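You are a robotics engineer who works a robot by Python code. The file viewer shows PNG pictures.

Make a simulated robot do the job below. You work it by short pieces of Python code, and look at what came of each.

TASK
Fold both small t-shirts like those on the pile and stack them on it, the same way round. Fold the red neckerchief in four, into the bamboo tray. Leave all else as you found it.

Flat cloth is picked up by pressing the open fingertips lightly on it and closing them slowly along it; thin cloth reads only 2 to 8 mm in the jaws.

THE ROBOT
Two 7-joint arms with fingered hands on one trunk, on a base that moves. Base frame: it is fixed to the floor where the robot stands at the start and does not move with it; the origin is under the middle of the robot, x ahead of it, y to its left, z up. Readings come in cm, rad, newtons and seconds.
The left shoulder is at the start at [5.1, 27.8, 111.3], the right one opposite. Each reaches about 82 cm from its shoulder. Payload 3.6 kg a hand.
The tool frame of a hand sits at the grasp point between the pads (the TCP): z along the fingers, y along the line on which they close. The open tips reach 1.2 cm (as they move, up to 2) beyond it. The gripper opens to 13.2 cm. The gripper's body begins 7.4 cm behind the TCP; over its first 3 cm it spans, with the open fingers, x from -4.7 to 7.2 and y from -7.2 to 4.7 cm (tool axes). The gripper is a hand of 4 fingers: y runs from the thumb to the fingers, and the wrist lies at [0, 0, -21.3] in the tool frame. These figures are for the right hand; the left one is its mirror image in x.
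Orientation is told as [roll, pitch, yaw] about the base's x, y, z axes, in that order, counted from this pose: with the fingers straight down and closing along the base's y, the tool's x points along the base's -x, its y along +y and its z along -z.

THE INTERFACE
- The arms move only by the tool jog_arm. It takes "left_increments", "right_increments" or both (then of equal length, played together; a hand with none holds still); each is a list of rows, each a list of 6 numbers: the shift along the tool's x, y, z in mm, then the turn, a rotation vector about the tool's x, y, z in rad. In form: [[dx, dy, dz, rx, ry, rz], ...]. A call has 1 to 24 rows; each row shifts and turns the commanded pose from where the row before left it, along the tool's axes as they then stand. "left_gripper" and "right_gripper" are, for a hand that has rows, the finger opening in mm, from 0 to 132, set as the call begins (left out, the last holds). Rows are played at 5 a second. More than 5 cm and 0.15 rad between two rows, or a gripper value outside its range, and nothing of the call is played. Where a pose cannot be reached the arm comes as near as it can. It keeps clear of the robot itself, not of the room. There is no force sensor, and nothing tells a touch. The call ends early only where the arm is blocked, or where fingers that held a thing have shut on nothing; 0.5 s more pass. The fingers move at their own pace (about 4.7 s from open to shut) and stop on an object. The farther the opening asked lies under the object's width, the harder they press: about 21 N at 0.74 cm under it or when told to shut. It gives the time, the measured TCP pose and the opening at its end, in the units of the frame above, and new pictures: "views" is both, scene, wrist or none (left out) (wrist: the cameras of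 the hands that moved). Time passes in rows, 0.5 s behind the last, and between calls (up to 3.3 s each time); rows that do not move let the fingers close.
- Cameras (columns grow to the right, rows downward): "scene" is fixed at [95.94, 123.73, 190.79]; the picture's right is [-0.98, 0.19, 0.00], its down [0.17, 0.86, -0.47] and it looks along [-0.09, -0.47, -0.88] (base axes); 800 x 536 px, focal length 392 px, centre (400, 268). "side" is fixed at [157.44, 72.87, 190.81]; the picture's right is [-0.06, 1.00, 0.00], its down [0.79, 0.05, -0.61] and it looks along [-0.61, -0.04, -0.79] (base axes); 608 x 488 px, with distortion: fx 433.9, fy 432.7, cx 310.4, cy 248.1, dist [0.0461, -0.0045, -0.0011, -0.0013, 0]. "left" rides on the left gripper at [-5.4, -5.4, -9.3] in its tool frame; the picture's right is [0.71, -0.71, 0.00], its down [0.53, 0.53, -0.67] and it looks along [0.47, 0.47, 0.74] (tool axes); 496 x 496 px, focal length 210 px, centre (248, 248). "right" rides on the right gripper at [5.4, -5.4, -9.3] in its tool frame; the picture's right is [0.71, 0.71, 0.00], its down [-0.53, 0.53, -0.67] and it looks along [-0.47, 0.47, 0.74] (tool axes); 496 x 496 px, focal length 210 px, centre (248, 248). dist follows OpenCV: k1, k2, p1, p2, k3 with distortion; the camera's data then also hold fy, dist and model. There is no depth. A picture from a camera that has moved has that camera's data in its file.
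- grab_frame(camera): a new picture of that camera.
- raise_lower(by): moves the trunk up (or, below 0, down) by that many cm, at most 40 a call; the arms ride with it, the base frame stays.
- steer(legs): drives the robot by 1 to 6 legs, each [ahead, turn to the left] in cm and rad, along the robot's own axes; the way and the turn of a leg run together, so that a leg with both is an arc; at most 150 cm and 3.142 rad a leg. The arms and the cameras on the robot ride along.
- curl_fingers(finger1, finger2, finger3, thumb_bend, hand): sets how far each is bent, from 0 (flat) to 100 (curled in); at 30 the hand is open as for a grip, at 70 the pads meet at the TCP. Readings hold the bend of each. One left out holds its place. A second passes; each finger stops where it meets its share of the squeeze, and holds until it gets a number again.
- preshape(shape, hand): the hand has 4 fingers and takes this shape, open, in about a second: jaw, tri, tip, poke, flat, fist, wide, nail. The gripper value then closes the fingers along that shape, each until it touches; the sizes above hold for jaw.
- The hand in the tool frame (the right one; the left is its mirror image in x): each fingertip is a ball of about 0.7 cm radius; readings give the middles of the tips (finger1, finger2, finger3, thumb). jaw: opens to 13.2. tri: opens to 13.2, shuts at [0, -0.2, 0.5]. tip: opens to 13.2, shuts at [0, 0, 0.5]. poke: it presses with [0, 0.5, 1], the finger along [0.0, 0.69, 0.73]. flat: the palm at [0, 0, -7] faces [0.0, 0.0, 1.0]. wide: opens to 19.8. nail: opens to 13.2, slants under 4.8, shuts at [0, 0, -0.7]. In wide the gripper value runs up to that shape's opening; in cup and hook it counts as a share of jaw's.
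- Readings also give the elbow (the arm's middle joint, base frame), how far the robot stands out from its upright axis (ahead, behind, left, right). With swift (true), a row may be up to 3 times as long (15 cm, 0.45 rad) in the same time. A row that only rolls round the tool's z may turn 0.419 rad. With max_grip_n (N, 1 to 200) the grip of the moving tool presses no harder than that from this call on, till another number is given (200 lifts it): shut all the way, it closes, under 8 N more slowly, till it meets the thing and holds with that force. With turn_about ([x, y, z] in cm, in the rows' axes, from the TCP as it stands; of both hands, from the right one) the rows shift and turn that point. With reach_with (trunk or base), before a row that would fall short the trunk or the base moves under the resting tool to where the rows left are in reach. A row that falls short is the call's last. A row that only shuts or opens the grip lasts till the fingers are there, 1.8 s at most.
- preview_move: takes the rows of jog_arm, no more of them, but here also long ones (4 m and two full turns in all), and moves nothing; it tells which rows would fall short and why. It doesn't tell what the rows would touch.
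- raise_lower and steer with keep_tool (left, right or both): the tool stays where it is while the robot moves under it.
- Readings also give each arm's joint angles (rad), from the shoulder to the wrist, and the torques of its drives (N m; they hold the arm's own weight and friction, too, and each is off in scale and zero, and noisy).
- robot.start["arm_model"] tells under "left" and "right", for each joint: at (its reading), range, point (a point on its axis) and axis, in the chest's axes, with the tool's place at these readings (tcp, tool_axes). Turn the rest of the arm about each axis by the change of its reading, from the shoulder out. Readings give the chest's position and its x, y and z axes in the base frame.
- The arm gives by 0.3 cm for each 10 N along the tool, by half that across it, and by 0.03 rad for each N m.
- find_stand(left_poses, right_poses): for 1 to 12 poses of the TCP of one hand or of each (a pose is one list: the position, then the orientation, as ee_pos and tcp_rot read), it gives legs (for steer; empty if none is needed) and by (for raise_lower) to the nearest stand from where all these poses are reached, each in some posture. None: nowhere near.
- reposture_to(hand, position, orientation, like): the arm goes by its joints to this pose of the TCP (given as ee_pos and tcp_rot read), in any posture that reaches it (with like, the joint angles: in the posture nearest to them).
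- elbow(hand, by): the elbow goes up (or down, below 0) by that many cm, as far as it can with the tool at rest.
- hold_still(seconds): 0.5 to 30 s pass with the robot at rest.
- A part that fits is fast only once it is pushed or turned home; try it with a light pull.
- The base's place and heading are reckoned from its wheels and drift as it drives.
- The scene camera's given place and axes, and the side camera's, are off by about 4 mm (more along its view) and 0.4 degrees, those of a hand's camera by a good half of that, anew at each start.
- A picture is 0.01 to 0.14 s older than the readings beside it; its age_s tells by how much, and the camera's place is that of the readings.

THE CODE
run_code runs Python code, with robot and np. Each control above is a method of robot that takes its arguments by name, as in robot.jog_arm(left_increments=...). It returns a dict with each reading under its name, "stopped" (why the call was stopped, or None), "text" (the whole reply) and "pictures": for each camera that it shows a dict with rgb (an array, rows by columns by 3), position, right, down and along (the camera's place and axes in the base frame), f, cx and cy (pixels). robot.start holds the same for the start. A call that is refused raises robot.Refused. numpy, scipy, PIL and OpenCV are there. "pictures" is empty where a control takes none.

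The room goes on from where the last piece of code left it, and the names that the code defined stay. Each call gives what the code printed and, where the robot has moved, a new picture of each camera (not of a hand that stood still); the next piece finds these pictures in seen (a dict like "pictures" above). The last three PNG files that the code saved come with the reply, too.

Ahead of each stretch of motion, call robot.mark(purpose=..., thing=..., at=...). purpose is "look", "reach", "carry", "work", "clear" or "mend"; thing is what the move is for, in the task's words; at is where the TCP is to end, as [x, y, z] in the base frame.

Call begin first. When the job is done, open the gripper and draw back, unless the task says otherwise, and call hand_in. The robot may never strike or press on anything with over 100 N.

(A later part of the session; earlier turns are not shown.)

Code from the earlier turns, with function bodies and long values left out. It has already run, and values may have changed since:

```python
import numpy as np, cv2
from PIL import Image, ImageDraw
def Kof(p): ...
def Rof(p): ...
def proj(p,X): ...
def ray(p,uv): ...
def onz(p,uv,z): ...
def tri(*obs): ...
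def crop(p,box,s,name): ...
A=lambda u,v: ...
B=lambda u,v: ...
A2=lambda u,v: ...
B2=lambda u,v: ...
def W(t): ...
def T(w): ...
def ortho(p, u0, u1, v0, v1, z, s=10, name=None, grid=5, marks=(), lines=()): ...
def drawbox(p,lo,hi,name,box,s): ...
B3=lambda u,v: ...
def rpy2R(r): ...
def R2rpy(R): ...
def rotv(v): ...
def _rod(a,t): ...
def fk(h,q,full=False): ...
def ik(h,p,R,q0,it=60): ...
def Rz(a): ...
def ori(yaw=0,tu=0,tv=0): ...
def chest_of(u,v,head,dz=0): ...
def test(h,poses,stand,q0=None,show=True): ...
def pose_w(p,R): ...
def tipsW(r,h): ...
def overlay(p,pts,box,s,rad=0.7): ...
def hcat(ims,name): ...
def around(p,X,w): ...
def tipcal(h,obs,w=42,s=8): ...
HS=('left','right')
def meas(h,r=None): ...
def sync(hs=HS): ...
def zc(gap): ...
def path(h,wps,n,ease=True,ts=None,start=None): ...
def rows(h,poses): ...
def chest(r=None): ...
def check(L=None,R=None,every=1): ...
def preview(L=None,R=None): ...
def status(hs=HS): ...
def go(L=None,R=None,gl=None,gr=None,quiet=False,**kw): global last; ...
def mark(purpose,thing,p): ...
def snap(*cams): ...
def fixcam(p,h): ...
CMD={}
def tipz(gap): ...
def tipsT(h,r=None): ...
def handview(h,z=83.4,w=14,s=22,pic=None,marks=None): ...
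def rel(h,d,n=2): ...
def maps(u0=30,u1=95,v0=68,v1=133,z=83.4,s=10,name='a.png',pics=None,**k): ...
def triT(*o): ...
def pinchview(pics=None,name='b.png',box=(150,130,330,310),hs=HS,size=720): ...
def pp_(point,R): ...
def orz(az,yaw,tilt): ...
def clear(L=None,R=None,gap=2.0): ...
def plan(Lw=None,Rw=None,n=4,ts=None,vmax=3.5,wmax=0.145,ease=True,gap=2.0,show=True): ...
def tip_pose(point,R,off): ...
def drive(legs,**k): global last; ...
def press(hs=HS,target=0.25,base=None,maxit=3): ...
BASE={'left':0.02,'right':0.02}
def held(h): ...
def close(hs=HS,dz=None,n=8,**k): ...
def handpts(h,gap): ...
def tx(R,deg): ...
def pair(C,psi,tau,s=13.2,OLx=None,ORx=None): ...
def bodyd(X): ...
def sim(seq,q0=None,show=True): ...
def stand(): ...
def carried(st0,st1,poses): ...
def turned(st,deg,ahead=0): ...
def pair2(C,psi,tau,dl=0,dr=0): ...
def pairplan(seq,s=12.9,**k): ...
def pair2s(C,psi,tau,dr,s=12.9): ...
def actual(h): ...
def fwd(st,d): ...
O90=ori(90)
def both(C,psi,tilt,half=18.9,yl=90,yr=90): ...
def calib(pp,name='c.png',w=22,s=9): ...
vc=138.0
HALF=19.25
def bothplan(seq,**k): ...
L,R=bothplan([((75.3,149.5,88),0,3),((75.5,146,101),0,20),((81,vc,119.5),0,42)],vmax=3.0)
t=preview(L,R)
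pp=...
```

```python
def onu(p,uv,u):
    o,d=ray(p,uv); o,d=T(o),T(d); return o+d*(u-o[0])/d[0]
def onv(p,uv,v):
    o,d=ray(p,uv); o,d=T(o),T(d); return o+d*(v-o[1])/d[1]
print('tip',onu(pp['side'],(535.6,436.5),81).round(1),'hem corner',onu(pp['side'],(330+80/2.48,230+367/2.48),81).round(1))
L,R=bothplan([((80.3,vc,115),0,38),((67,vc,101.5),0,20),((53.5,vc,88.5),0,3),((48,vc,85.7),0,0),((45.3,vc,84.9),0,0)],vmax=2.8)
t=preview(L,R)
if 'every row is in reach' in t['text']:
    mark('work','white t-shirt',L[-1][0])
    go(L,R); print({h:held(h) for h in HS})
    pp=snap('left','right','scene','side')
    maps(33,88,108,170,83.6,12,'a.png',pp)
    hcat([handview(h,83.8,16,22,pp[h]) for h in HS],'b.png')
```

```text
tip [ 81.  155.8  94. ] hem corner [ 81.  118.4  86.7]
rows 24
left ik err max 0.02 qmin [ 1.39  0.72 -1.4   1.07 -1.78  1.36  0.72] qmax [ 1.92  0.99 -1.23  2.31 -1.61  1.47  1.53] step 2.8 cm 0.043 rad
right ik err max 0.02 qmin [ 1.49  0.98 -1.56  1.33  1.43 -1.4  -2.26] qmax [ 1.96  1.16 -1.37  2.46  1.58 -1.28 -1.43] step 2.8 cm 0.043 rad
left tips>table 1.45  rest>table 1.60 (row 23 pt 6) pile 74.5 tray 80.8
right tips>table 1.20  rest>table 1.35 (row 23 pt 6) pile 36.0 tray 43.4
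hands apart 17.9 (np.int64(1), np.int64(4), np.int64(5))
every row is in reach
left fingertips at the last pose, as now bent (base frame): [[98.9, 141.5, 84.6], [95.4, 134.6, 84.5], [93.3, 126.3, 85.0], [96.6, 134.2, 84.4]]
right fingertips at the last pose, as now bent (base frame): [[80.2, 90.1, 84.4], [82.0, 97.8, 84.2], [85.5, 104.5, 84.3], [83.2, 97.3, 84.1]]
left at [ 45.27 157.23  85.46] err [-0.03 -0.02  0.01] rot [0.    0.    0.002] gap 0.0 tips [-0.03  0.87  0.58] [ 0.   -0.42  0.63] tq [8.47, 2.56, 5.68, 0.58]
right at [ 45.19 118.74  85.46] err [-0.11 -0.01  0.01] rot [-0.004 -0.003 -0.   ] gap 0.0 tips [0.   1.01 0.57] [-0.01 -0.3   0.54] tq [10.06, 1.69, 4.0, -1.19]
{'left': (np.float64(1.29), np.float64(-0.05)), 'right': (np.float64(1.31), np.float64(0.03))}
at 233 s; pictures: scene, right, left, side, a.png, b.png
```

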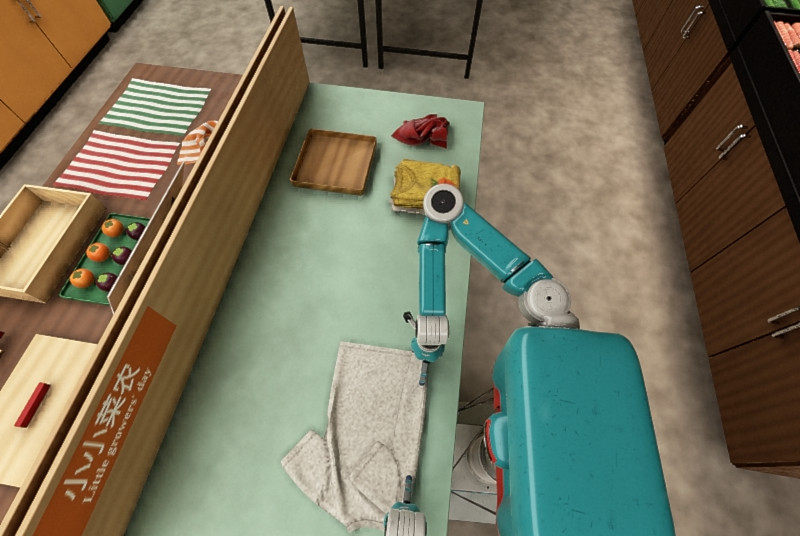

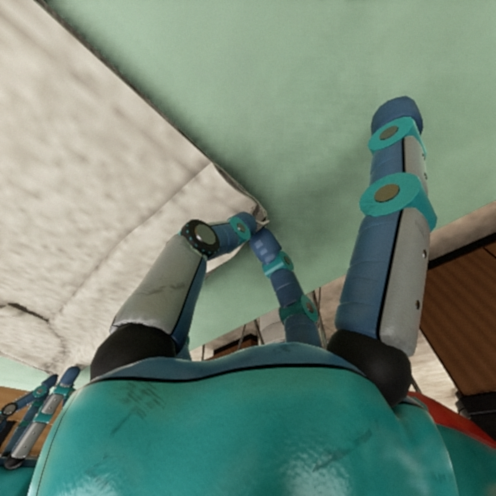

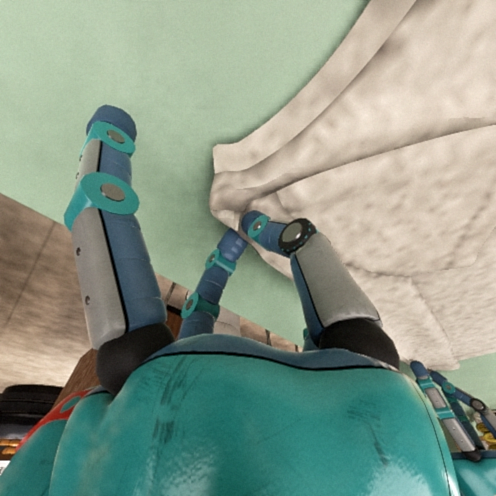

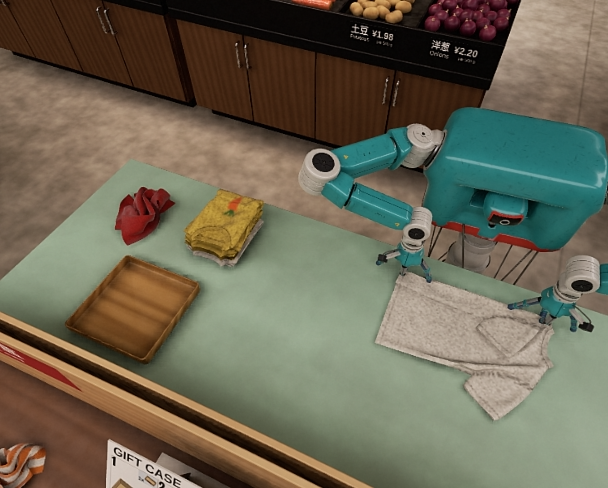

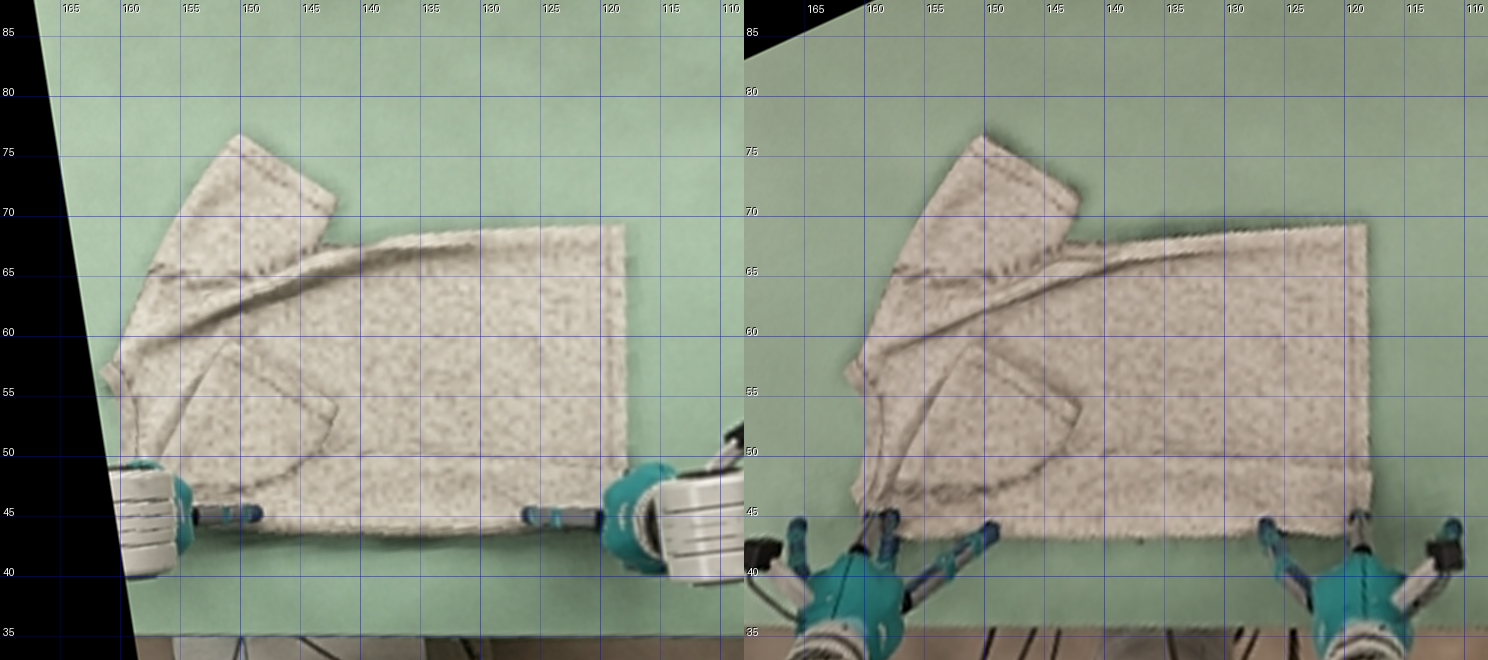

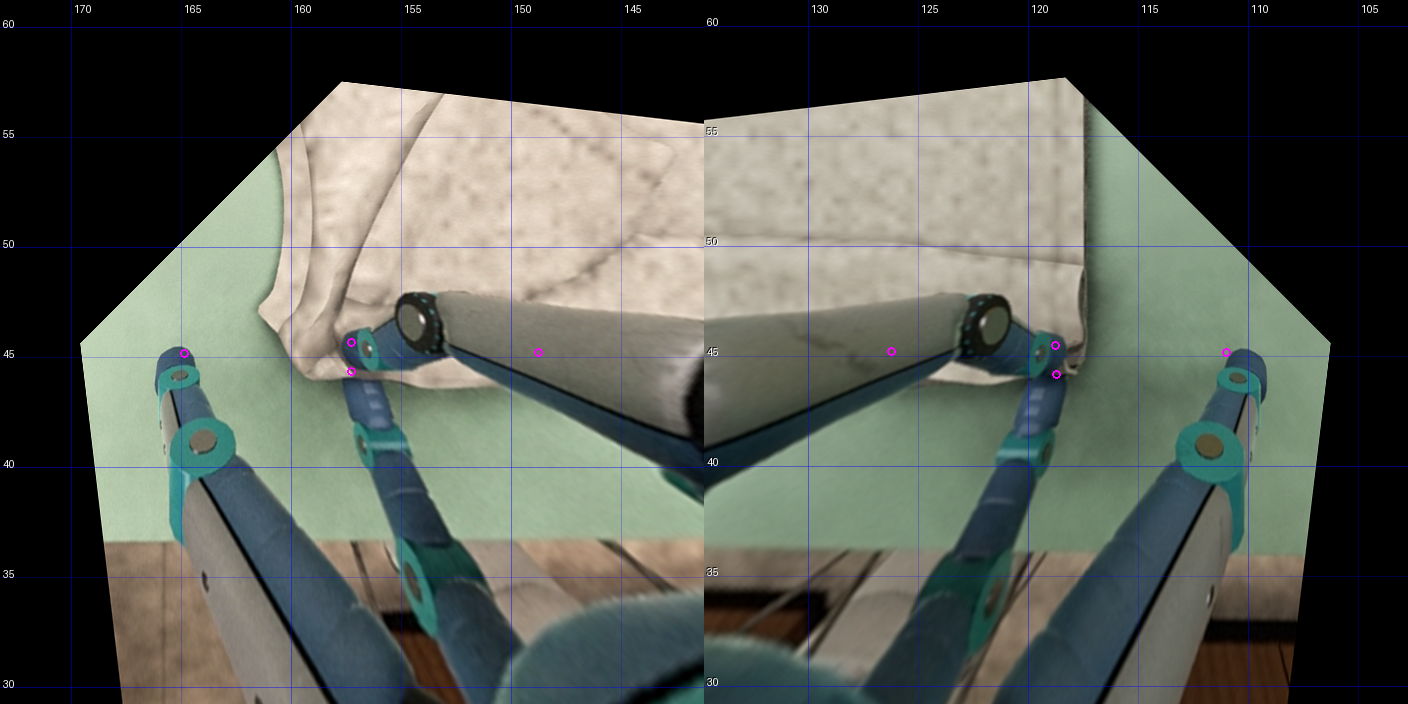

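```python
Ot=ori(90,-6)
TH_=(0,-2.5,.55)
L,R=plan([tip_pose((45.6,157.25,84.85),Ot,TH_)],[tip_pose((45.5,118.75,84.95),Ot,TH_)],n=5,gap=3.7,ease=False)
mark('clear','white t-shirt',L[-1][0])
go(L,R,gl=37,gr=37)
pp=snap('left','right','scene','side')
maps(33,88,108,170,83.6,12,'a.png',pp)
hcat([handview(h,83.8,12,30,pp[h]) for h in HS],'b.png')
```

```text
rows 5
left ik err max 0.01 qmin [ 1.4   1.   -1.41  2.31 -1.67  1.4   1.51] qmax [ 1.41  1.   -1.41  2.31 -1.58  1.41  1.53] step 0.4 cm 0.021 rad
right ik err max 0.01 qmin [ 1.5   1.14 -1.56  2.46  1.46 -1.28 -1.46] qmax [ 1.5   1.14 -1.56  2.46  1.55 -1.27 -1.43] step 0.5 cm 0.021 rad
left tips>table 1.40  rest>table 1.64 (row 0 pt 6) pile 74.5 tray 83.9
right tips>table 1.21  rest>table 1.41 (row 0 pt 6) pile 36.0 tray 49.0
hands apart 17.9 (np.int64(0), np.int64(4), np.int64(5))
left at [ 43.12 157.31  85.68] err [-0.05  0.06  0.02] rot [-0.     0.002  0.002] gap 3.78 tips [0.04 2.61 0.56] [ 0.02 -2.63  0.45] tq [8.22, 1.93, 5.54, 0.58]
right at [ 42.98 118.74  85.78] err [-0.09 -0.01  0.02] rot [ 0.    -0.002  0.001] gap 3.78 tips [0.06 2.5  0.53] [-0.05 -2.45  0.54] tq [10.83, 1.75, 4.18, -0.18]
at 235 s; pictures: scene, right, left, side, a.png, b.png
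```

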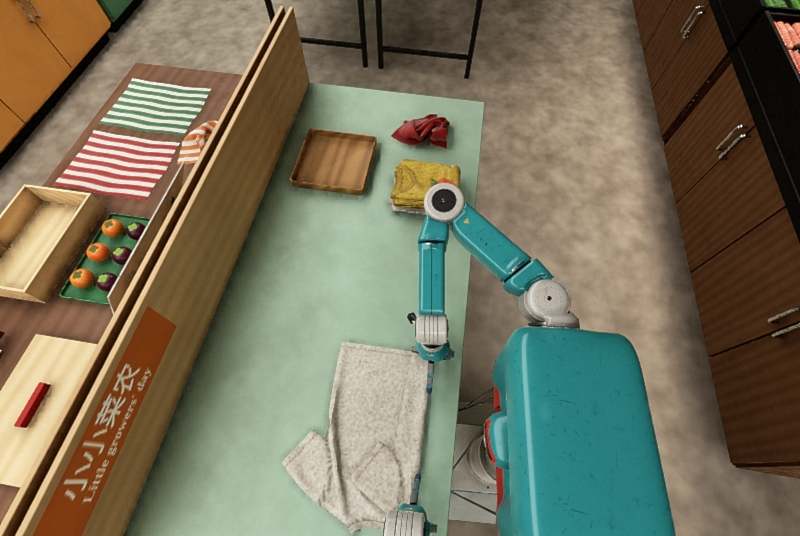

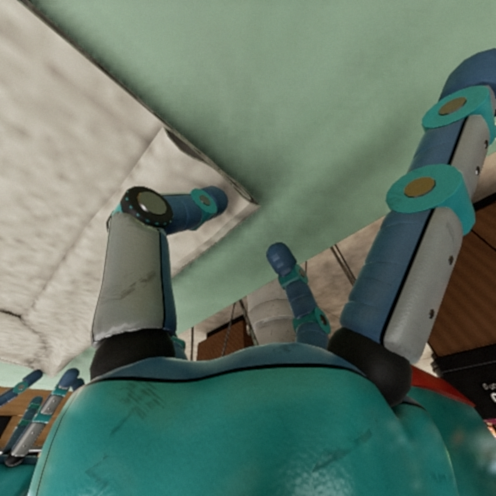

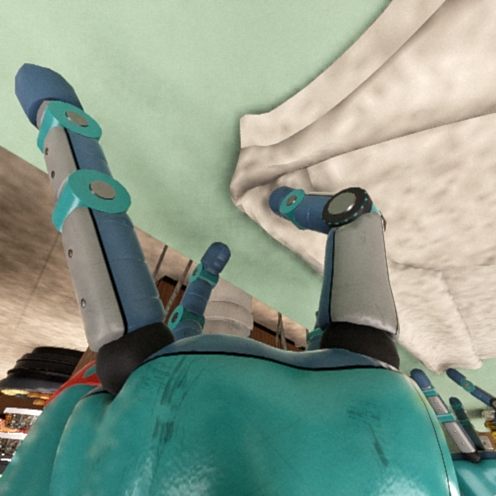

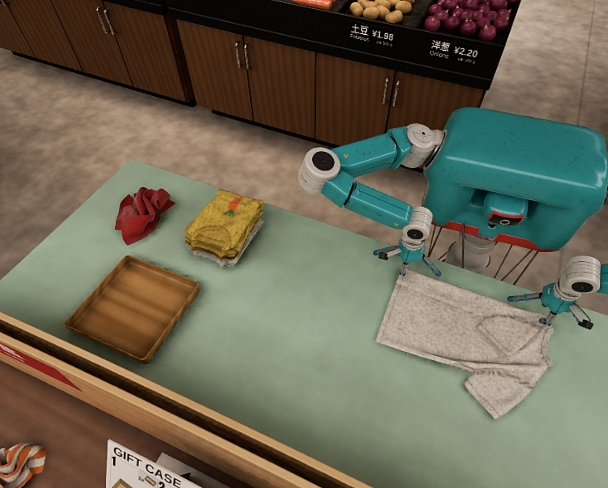

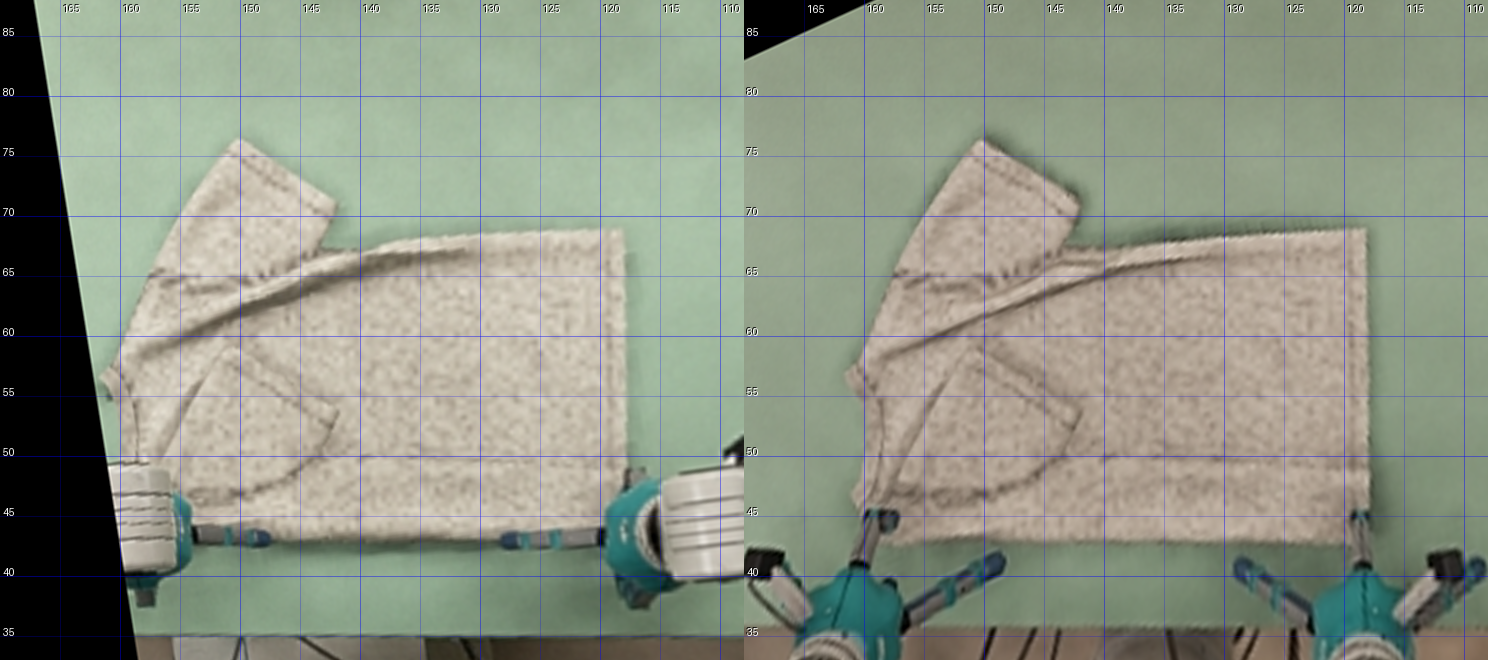

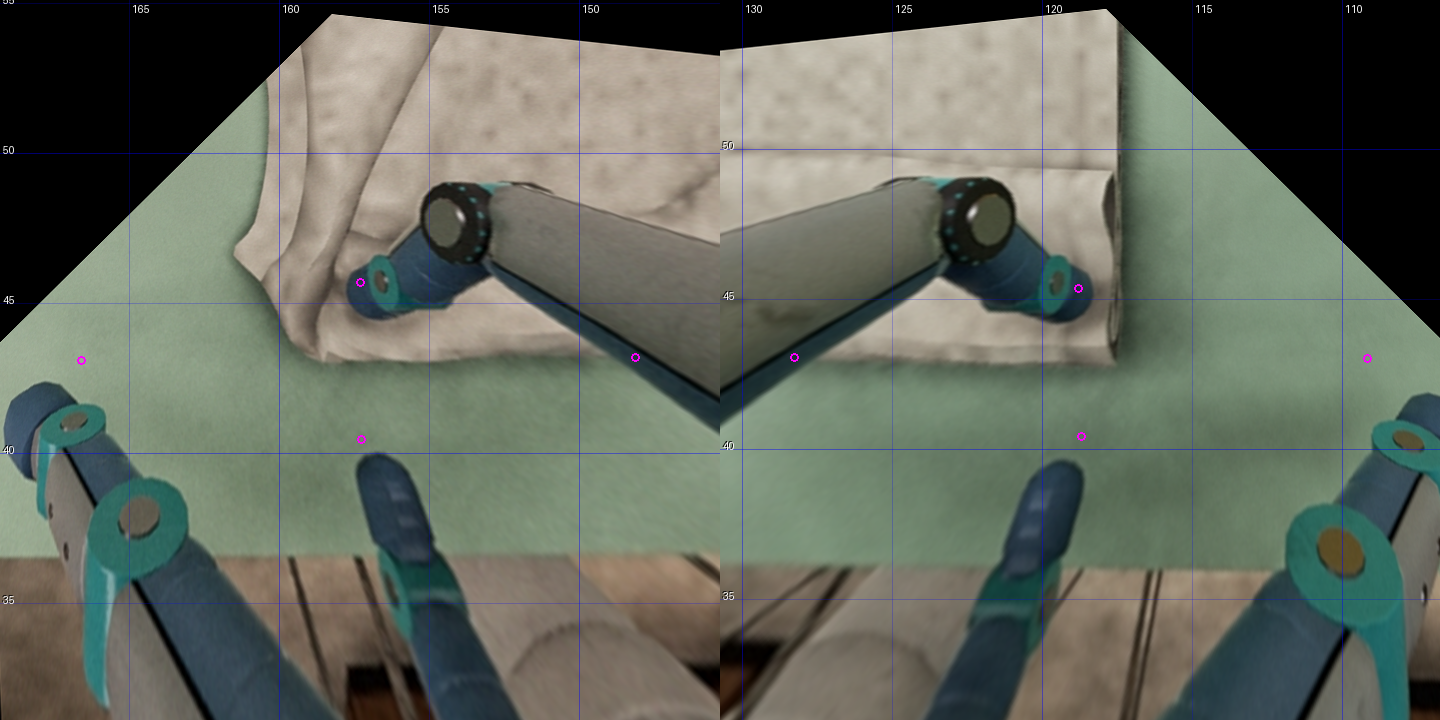

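```python
Oe=ori(90,-5)
F2=(0,2.35,.52)
s0=stand(); s1=turned(s0,-9-s0[2]); print(np.round(s1,1))
L,R=plan([pp_((45.5,157.3,89),ori(90,-3)),pp_((58,157.5,92.5),O90)],[pp_((45.5,118.8,89),ori(90,-3)),pp_((58,119.4,91),O90)],gap=3.7)
A_=tip_pose((71.9,148.7,84.0),Oe,F2); B_=tip_pose((65.2,119.3,84.1),Oe,F2)
print(A_[0],B_[0])
cl=carried(s0,s1,[L[-1]])[0]; print(cl[0])
q=sim([(s0,CMD['left'],CMD['right']),(s0,L[-1],R[-1]),(s1,cl,R[-1]),(s1,A_,B_),(s1,pp_((60.6,148.7,96),ori(90,8)),pp_((60.6,119.3,88.5),ori(90,15))),(s1,pp_((46.6,148.7,86),ori(90,12)),pp_((55.2,119.3,85.5),ori(90,30))),(s1,pp_((41,148.7,85.5),ori(90,-10)),pp_((50,119.3,85.5),ori(90,-10)))])
```

```text
[ 14.5 138.3  -9.   -0. ]
rows 7
left ik err max 0.00 qmin [ 1.45  0.93 -1.4   1.82 -1.54  1.41  1.14] qmax [ 1.57  1.03 -1.33  2.31 -1.44  1.5   1.5 ] step 3.1 cm 0.028 rad
right ik err max 0.00 qmin [ 1.55  1.1  -1.55  1.99  1.6  -1.36 -1.86] qmax [ 1.63  1.18 -1.49  2.46  1.71 -1.28 -1.48] step 3.0 cm 0.028 rad
left tips>table 3.17  rest>table 3.53 (row 0 pt 6) pile 74.5 tray 81.2
right tips>table 3.03  rest>table 3.39 (row 0 pt 6) pile 36.0 tray 44.2
hands apart 17.6 (np.int64(6), np.int64(4), np.int64(5))
[ 74.28637853 148.7         84.31320525] [ 67.58637853 119.3         84.41320525]
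[ 61.58156023 147.78825046  93.05      ]
[ 14. 137.   5.  -0.] l e0.0 body14.7 [ 1.6  0.9 -1.3  1.8 -1.4  1.5  1.1] | r e0.0 body11.9 [ 1.6  1.1 -1.5  2.   1.7 -1.4 -1.9] arms 27.1
[ 14. 138.  -9.  -0.] l e0.0 body21.9 [ 1.6  0.9 -1.3  1.8 -1.4  1.5  1.1] | r e0.0 body21.2 [ 1.7  0.8 -1.5  1.7  1.7 -1.4 -2. ] arms 17.7
[ 14. 138.  -9.  -0.] l e0.0 body22.5 [ 1.5  0.6 -1.4  1.  -1.5  1.5  0.8] | r e0.0 body20.0 [ 1.6  0.5 -1.5  1.   1.8 -1.4 -2.5] arms 17.8
[ 14. 138.  -9.  -0.] l e0.0 body19.5 [ 1.7  1.  -1.3  2.  -1.5  1.5  1.5] | r e0.0 body20.4 [ 1.7  0.8 -1.6  1.9  1.4 -1.2 -1.9] arms 19.0
[ 14. 138.  -9.  -0.] l e0.1 body6.1 [ 1.   0.7 -1.   2.5 -2.   2.   1.9] | r e0.0 body11.1 [ 1.6  0.9 -1.7  2.2  0.9 -1.3 -1.4] arms 18.6
[ 14. 138.  -9.  -0.] l e0.0 body6.4 [ 0.9  0.7 -0.9  2.4 -1.7  1.9  1.9] | r e0.0 body12.1 [ 1.6  0.8 -1.6  1.9  1.8 -1.3 -2. ] arms 18.6
at 235 s; pictures: none, as the robot has not moved
```

```python
mark('reach','white t-shirt',A_[0])
go(L,R,gl=34,gr=34,quiet=True)
drive([[0,float(np.radians(-13.5))]],keep_tool='right')
L,R=plan([(A_[0]+[-2,0,5],Oe),(A_[0]+[0,0,2.0],Oe)],[(B_[0]+[-1.5,0,4.5],Oe),(B_[0]+[0,0,2.0],Oe)],gap=3.4)
go(L,R)
pp=snap('left','right','scene','side')
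hcat([handview(h,83.3,12,30,pp[h]) for h in HS],'b.png')
maps(33,88,108,170,83.6,12,'a.png',pp)
for h in HS: print(h,tipsT(h).round(2))
```

```text
base [ 13.4 140.5] head -9.3 None chest z 109.59
left [ 61.39 146.74  93.02]
right [ 57.66 119.31  91.53]
rows 6
left ik err max 0.00 qmin [ 1.49  0.64 -1.38  1.04 -1.45  1.5   0.84] qmax [ 1.56  0.87 -1.33  1.71 -1.43  1.54  1.11] step 3.1 cm 0.065 rad
right ik err max 0.00 qmin [ 1.6   0.47 -1.5   1.02  1.75 -1.47 -2.47] qmax [ 1.67  0.76 -1.48  1.63  1.79 -1.41 -2.11] step 2.4 cm 0.024 rad
left tips>table 2.11  rest>table 2.46 (row 5 pt 6) pile 64.7 tray 70.7
right tips>table 1.96  rest>table 2.31 (row 5 pt 6) pile 36.5 tray 41.7
hands apart 7.9 (np.int64(0), np.int64(4), np.int64(5))
left at [ 74.24 148.71  86.32] err [-0.05  0.01  0.01] rot [-0.003  0.002 -0.   ] gap 3.31 tips [0.01 2.4  0.51] [-0.01 -2.34  0.54] tq [11.93, 3.48, 5.35, 0.23]
right at [ 67.57 119.31  86.37] err [-0.02  0.01 -0.04] rot [ 0.002 -0.001 -0.   ] gap 3.35 tips [0.06 2.45 0.52] [-0.07 -2.28  0.57] tq [16.46, 5.26, 4.74, -1.23]
left [[ 74.37 158.37  87.19]
 [ 71.8  148.7   86.03]
 [ 74.29 139.19  87.27]
 [ 76.52 148.72  85.57]]
right [[ 67.61 110.14  86.94]
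 [ 65.08 119.25  86.06]
 [ 67.64 128.82  87.3 ]
 [ 69.79 119.38  85.61]]
at 241 s; pictures: scene, right, left, side, b.png, a.png
```

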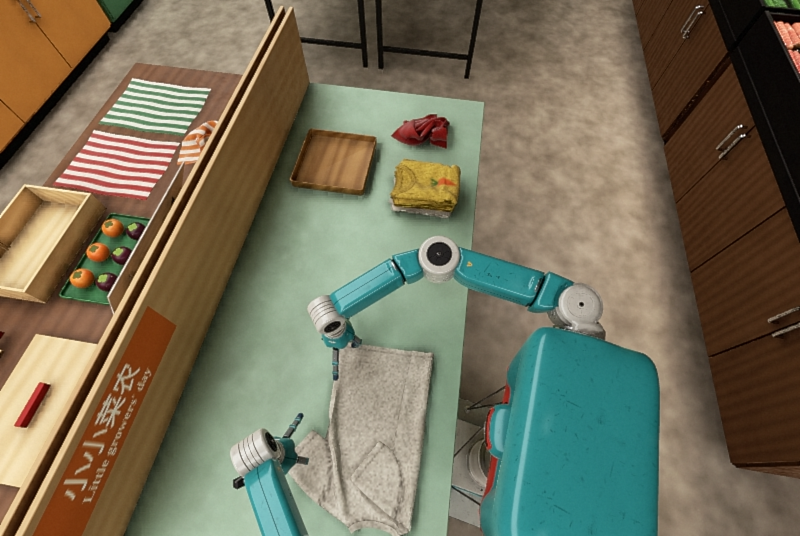

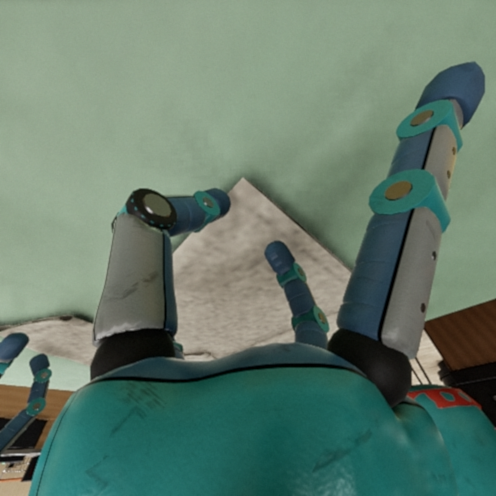

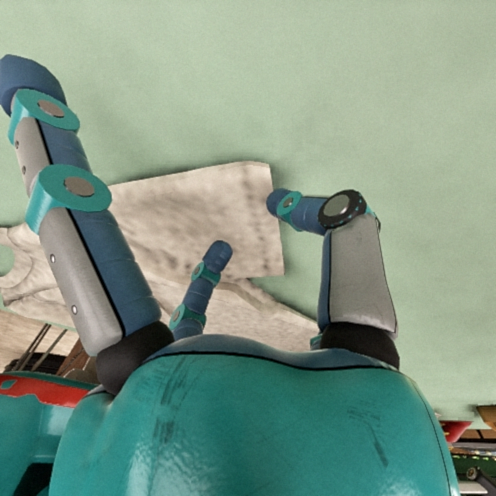

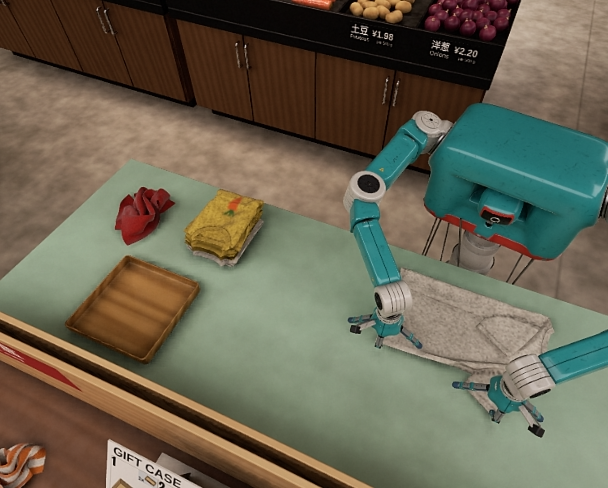

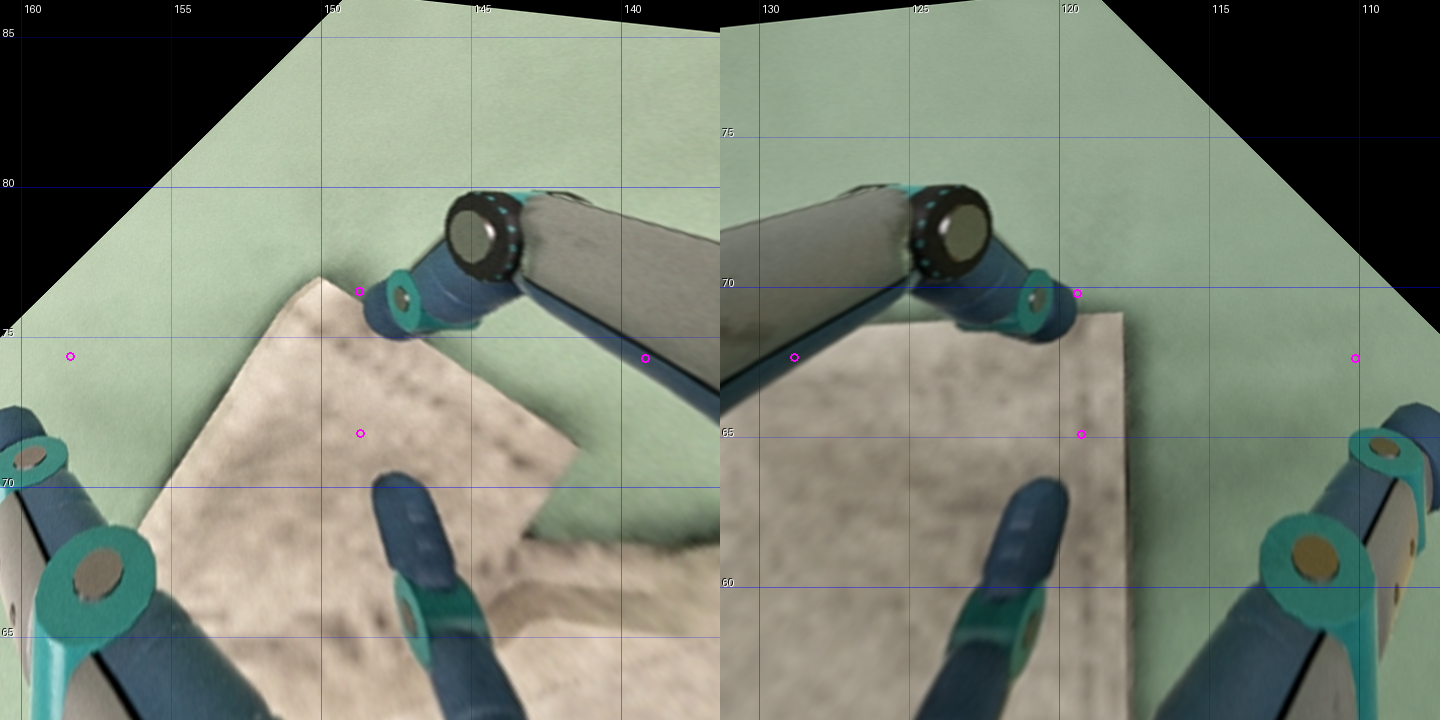

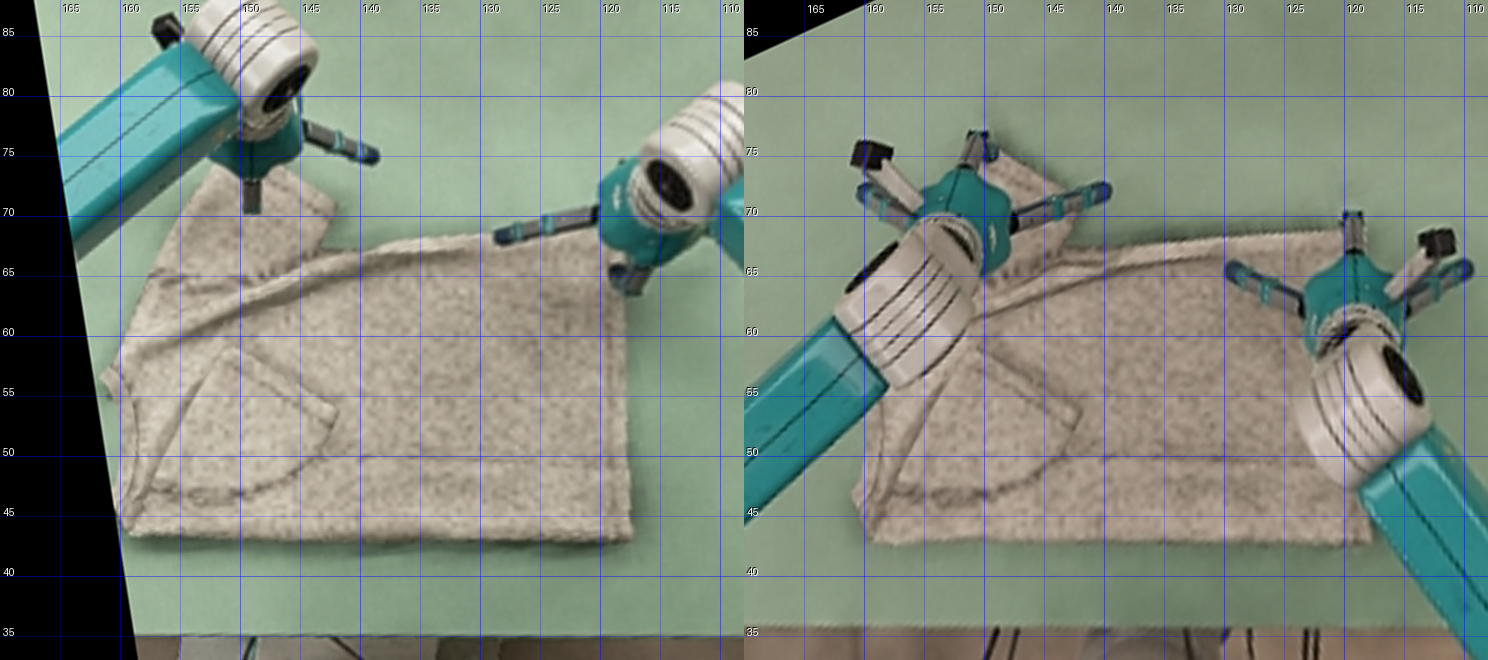

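```python
a=pp_((74.7,148.3,83.15),Oe); b=pp_((67.75,119.3,83.2),Oe)
mark('reach','white t-shirt',a[0])
L,R=plan([(a[0]+[0,0,1.2],Oe),a],[(b[0]+[0,0,1.2],Oe),b],n=4,show=False)
go(L,R); press()
for h in HS: print(h,tipsT(h).round(2)[[1,3]])
def close2(dl=None,dr=None,n=8,m=6):
    ps=[]
    for h,d in zip(HS,(dl,dr)):
        if d is None: ps.append(None); continue
        p,Rm=CMD[h]; ps.append([(p+np.array(d,float)*min(1,(i+1)/m),Rm) for i in range(n)])
    go(*ps,gl=0 if dl is not None else None,gr=0 if dr is not None else None)
    print('tips apart',{h:held(h) for h,d in zip(HS,(dl,dr)) if d is not None})
close2((0,0,0.0),(-1.4,0,0))
pp=snap('left','right','scene','side')
pinchview(pp,'b.png',box=(150,130,350,330))
maps(33,88,108,170,83.6,12,'a.png',pp)
```

```text
left at [ 74.9  148.25  84.19] err [ 0.15 -0.05  0.49] rot [-0.005 -0.009  0.002] gap 3.38 tips [0.01 2.4  0.51] [-0.12 -2.22  0.51] tq [9.1, 1.72, 3.15, 1.02]
right at [ 67.88 119.31  84.23] err [0.08 0.01 0.48] rot [ 0.002 -0.014 -0.004] gap 3.46 tips [0.06 2.45 0.52] [-0.01 -2.23  0.45] tq [11.42, 2.09, 2.82, -0.72]
give {'left': np.float64(0.47), 'right': np.float64(0.46)}
left [[ 72.46 148.23  83.87]
 [ 77.07 148.37  83.51]]
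right [[ 65.4  119.26  83.89]
 [ 70.07 119.31  83.62]]
left at [ 74.82 148.23  84.2 ] err [ 0.07 -0.07  0.5 ] rot [-0.002 -0.005  0.002] gap 0.0 tips [-0.02  0.89  0.54] [ 0.01 -0.38  0.62] tq [9.05, 2.29, 3.4, 0.63]
right at [ 66.51 119.35  84.35] err [0.11 0.05 0.6 ] rot [ 0.002 -0.01  -0.002] gap 0.0 tips [0.08 0.42 0.57] [ 0.04 -0.91  0.63] tq [10.99, 1.75, 2.22, -0.73]
tips apart {'left': (np.float64(1.27), np.float64(-0.08)), 'right': (np.float64(1.33), np.float64(-0.06))}
at 246 s; pictures: scene, right, left, side, b.png, a.png
```

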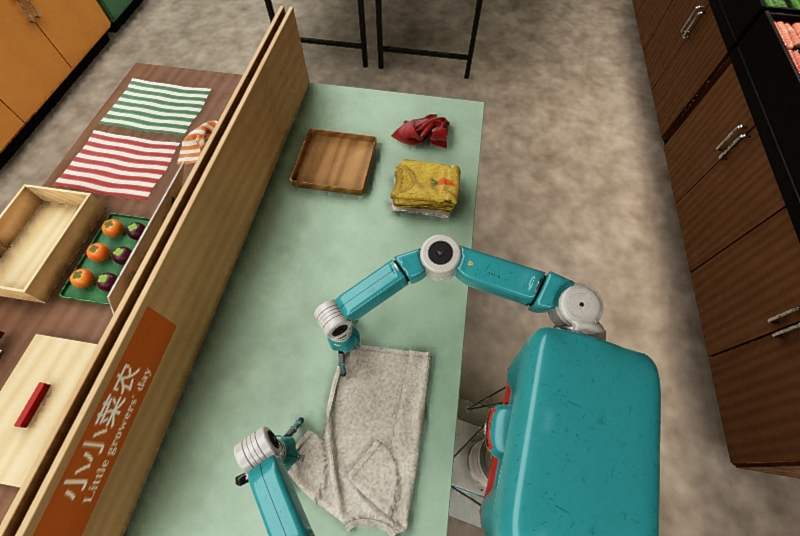

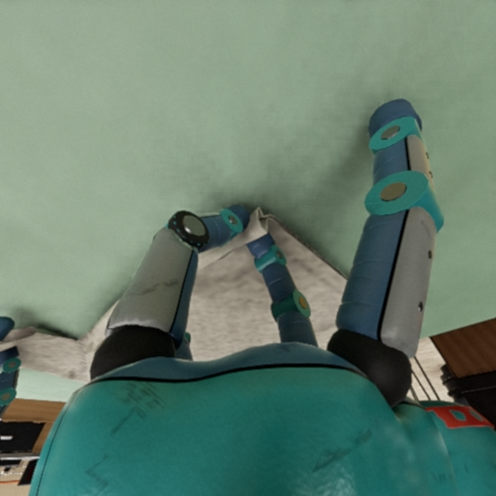

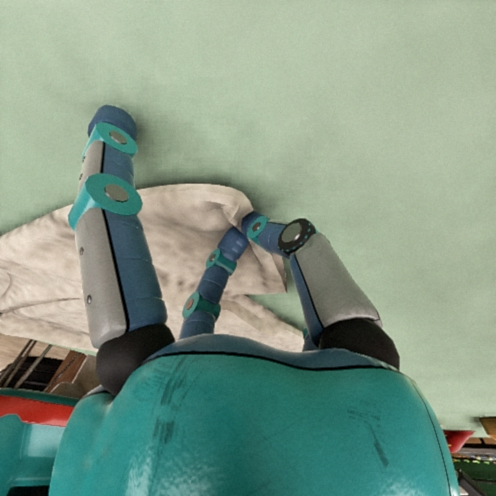

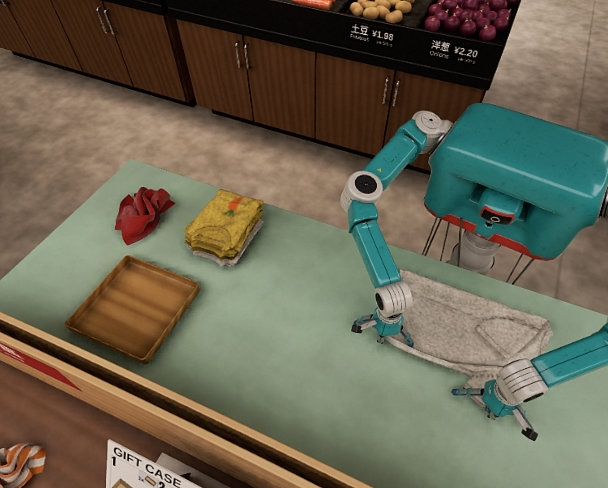

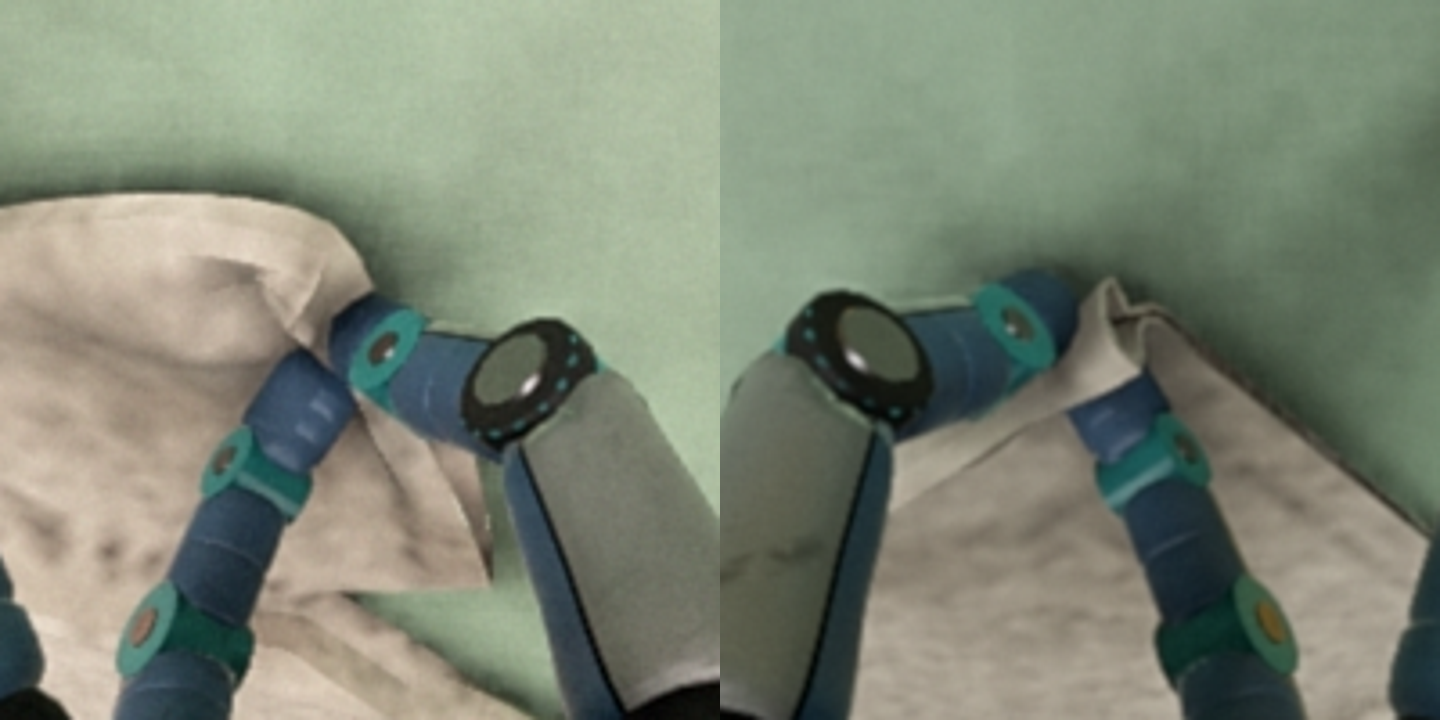

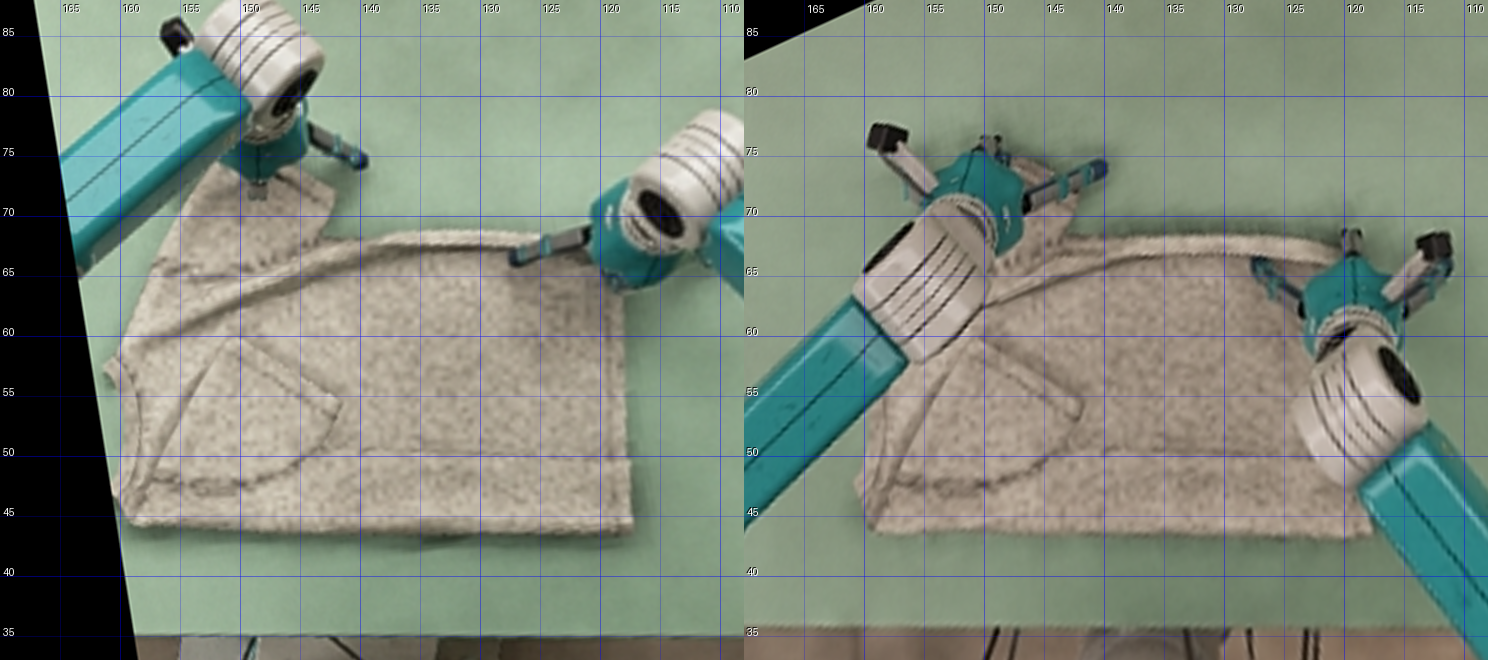

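```python
Lw=[pp_((u,148.3,z),ori(90,t)) for u,z,t in ((72.7,90.5,-3),(67.2,95.6,0),(61.5,96.8,3),(55.3,94.3,6),(51,89.8,8),(49.2,86.2,10))]
Rw=[pp_((u,119.3,z),ori(90,t)) for u,z,t in ((65.5,86.6,0),(63.4,88.5,5),(61,89.0,10),(58.7,88.1,15),(57.2,86.6,20),(56.6,85.2,25))]
L,R=plan(Lw,Rw,n=16,ts=[1.3,2.4,3.3,4.3,5.3,6.1],gap=0)
t=preview(L,R)
if 'every row is in reach' in t['text']:
    mark('work','white t-shirt',L[-1][0])
    go(L,R); print({h:held(h) for h in HS})
    pp=snap('left','right','scene','side')
    maps(35,75,110,168,83.9,13,'a.png',pp)
    hcat([handview(h,84,14,26,pp[h]) for h in HS],'b.png')
```

```text
rows 16
left ik err max 0.01 qmin [ 1.48  0.61 -1.45  0.99 -1.83  1.45  0.82] qmax [ 1.64  0.99 -1.29  2.38 -1.42  1.57  1.98] step 3.3 cm 0.028 rad
right ik err max 0.01 qmin [ 1.56  0.5  -1.62  1.11  1.03 -1.41 -2.41] qmax [ 1.65  0.86 -1.5   2.13  1.73 -1.2  -1.55] step 1.4 cm 0.046 rad
left tips>table 1.02  rest>table 1.22 (row 0 pt 6) pile 65.5 tray 70.5
right tips>table 0.13  rest>table 0.33 (row 0 pt 6) pile 36.5 tray 41.9
hands apart 10.5 (np.int64(12), np.int64(4), np.int64(5))
every row is in reach
left fingertips at the last pose, as now bent (base frame): [[99.4, 131.7, 85.9], [96.1, 124.9, 85.6], [93.8, 116.7, 86.3], [97.1, 124.5, 85.7]]
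right fingertips at the last pose, as now bent (base frame): [[91.2, 87.0, 84.6], [93.5, 94.2, 84.2], [96.4, 101.2, 84.5], [94.6, 93.7, 84.7]]
left at [ 49.01 148.26  86.73] err [-0.1  -0.04 -0.01] rot [-0.004  0.002 -0.   ] gap 0.0 tips [-0.03  0.61  0.49] [-0.07 -0.25  0.49] tq [7.87, 2.33, 5.46, 0.72]
right at [ 56.35 119.36  85.73] err [-0.02  0.06  0.03] rot [ 0.003  0.003 -0.002] gap 0.0 tips [0.08 0.42 0.57] [-0.06 -0.9   0.66] tq [12.91, 2.23, 5.23, -0.92]
{'left': (np.float64(0.86), np.float64(0.0)), 'right': (np.float64(1.32), np.float64(-0.09))}
at 255 s; pictures: scene, right, left, side, a.png, b.png
```

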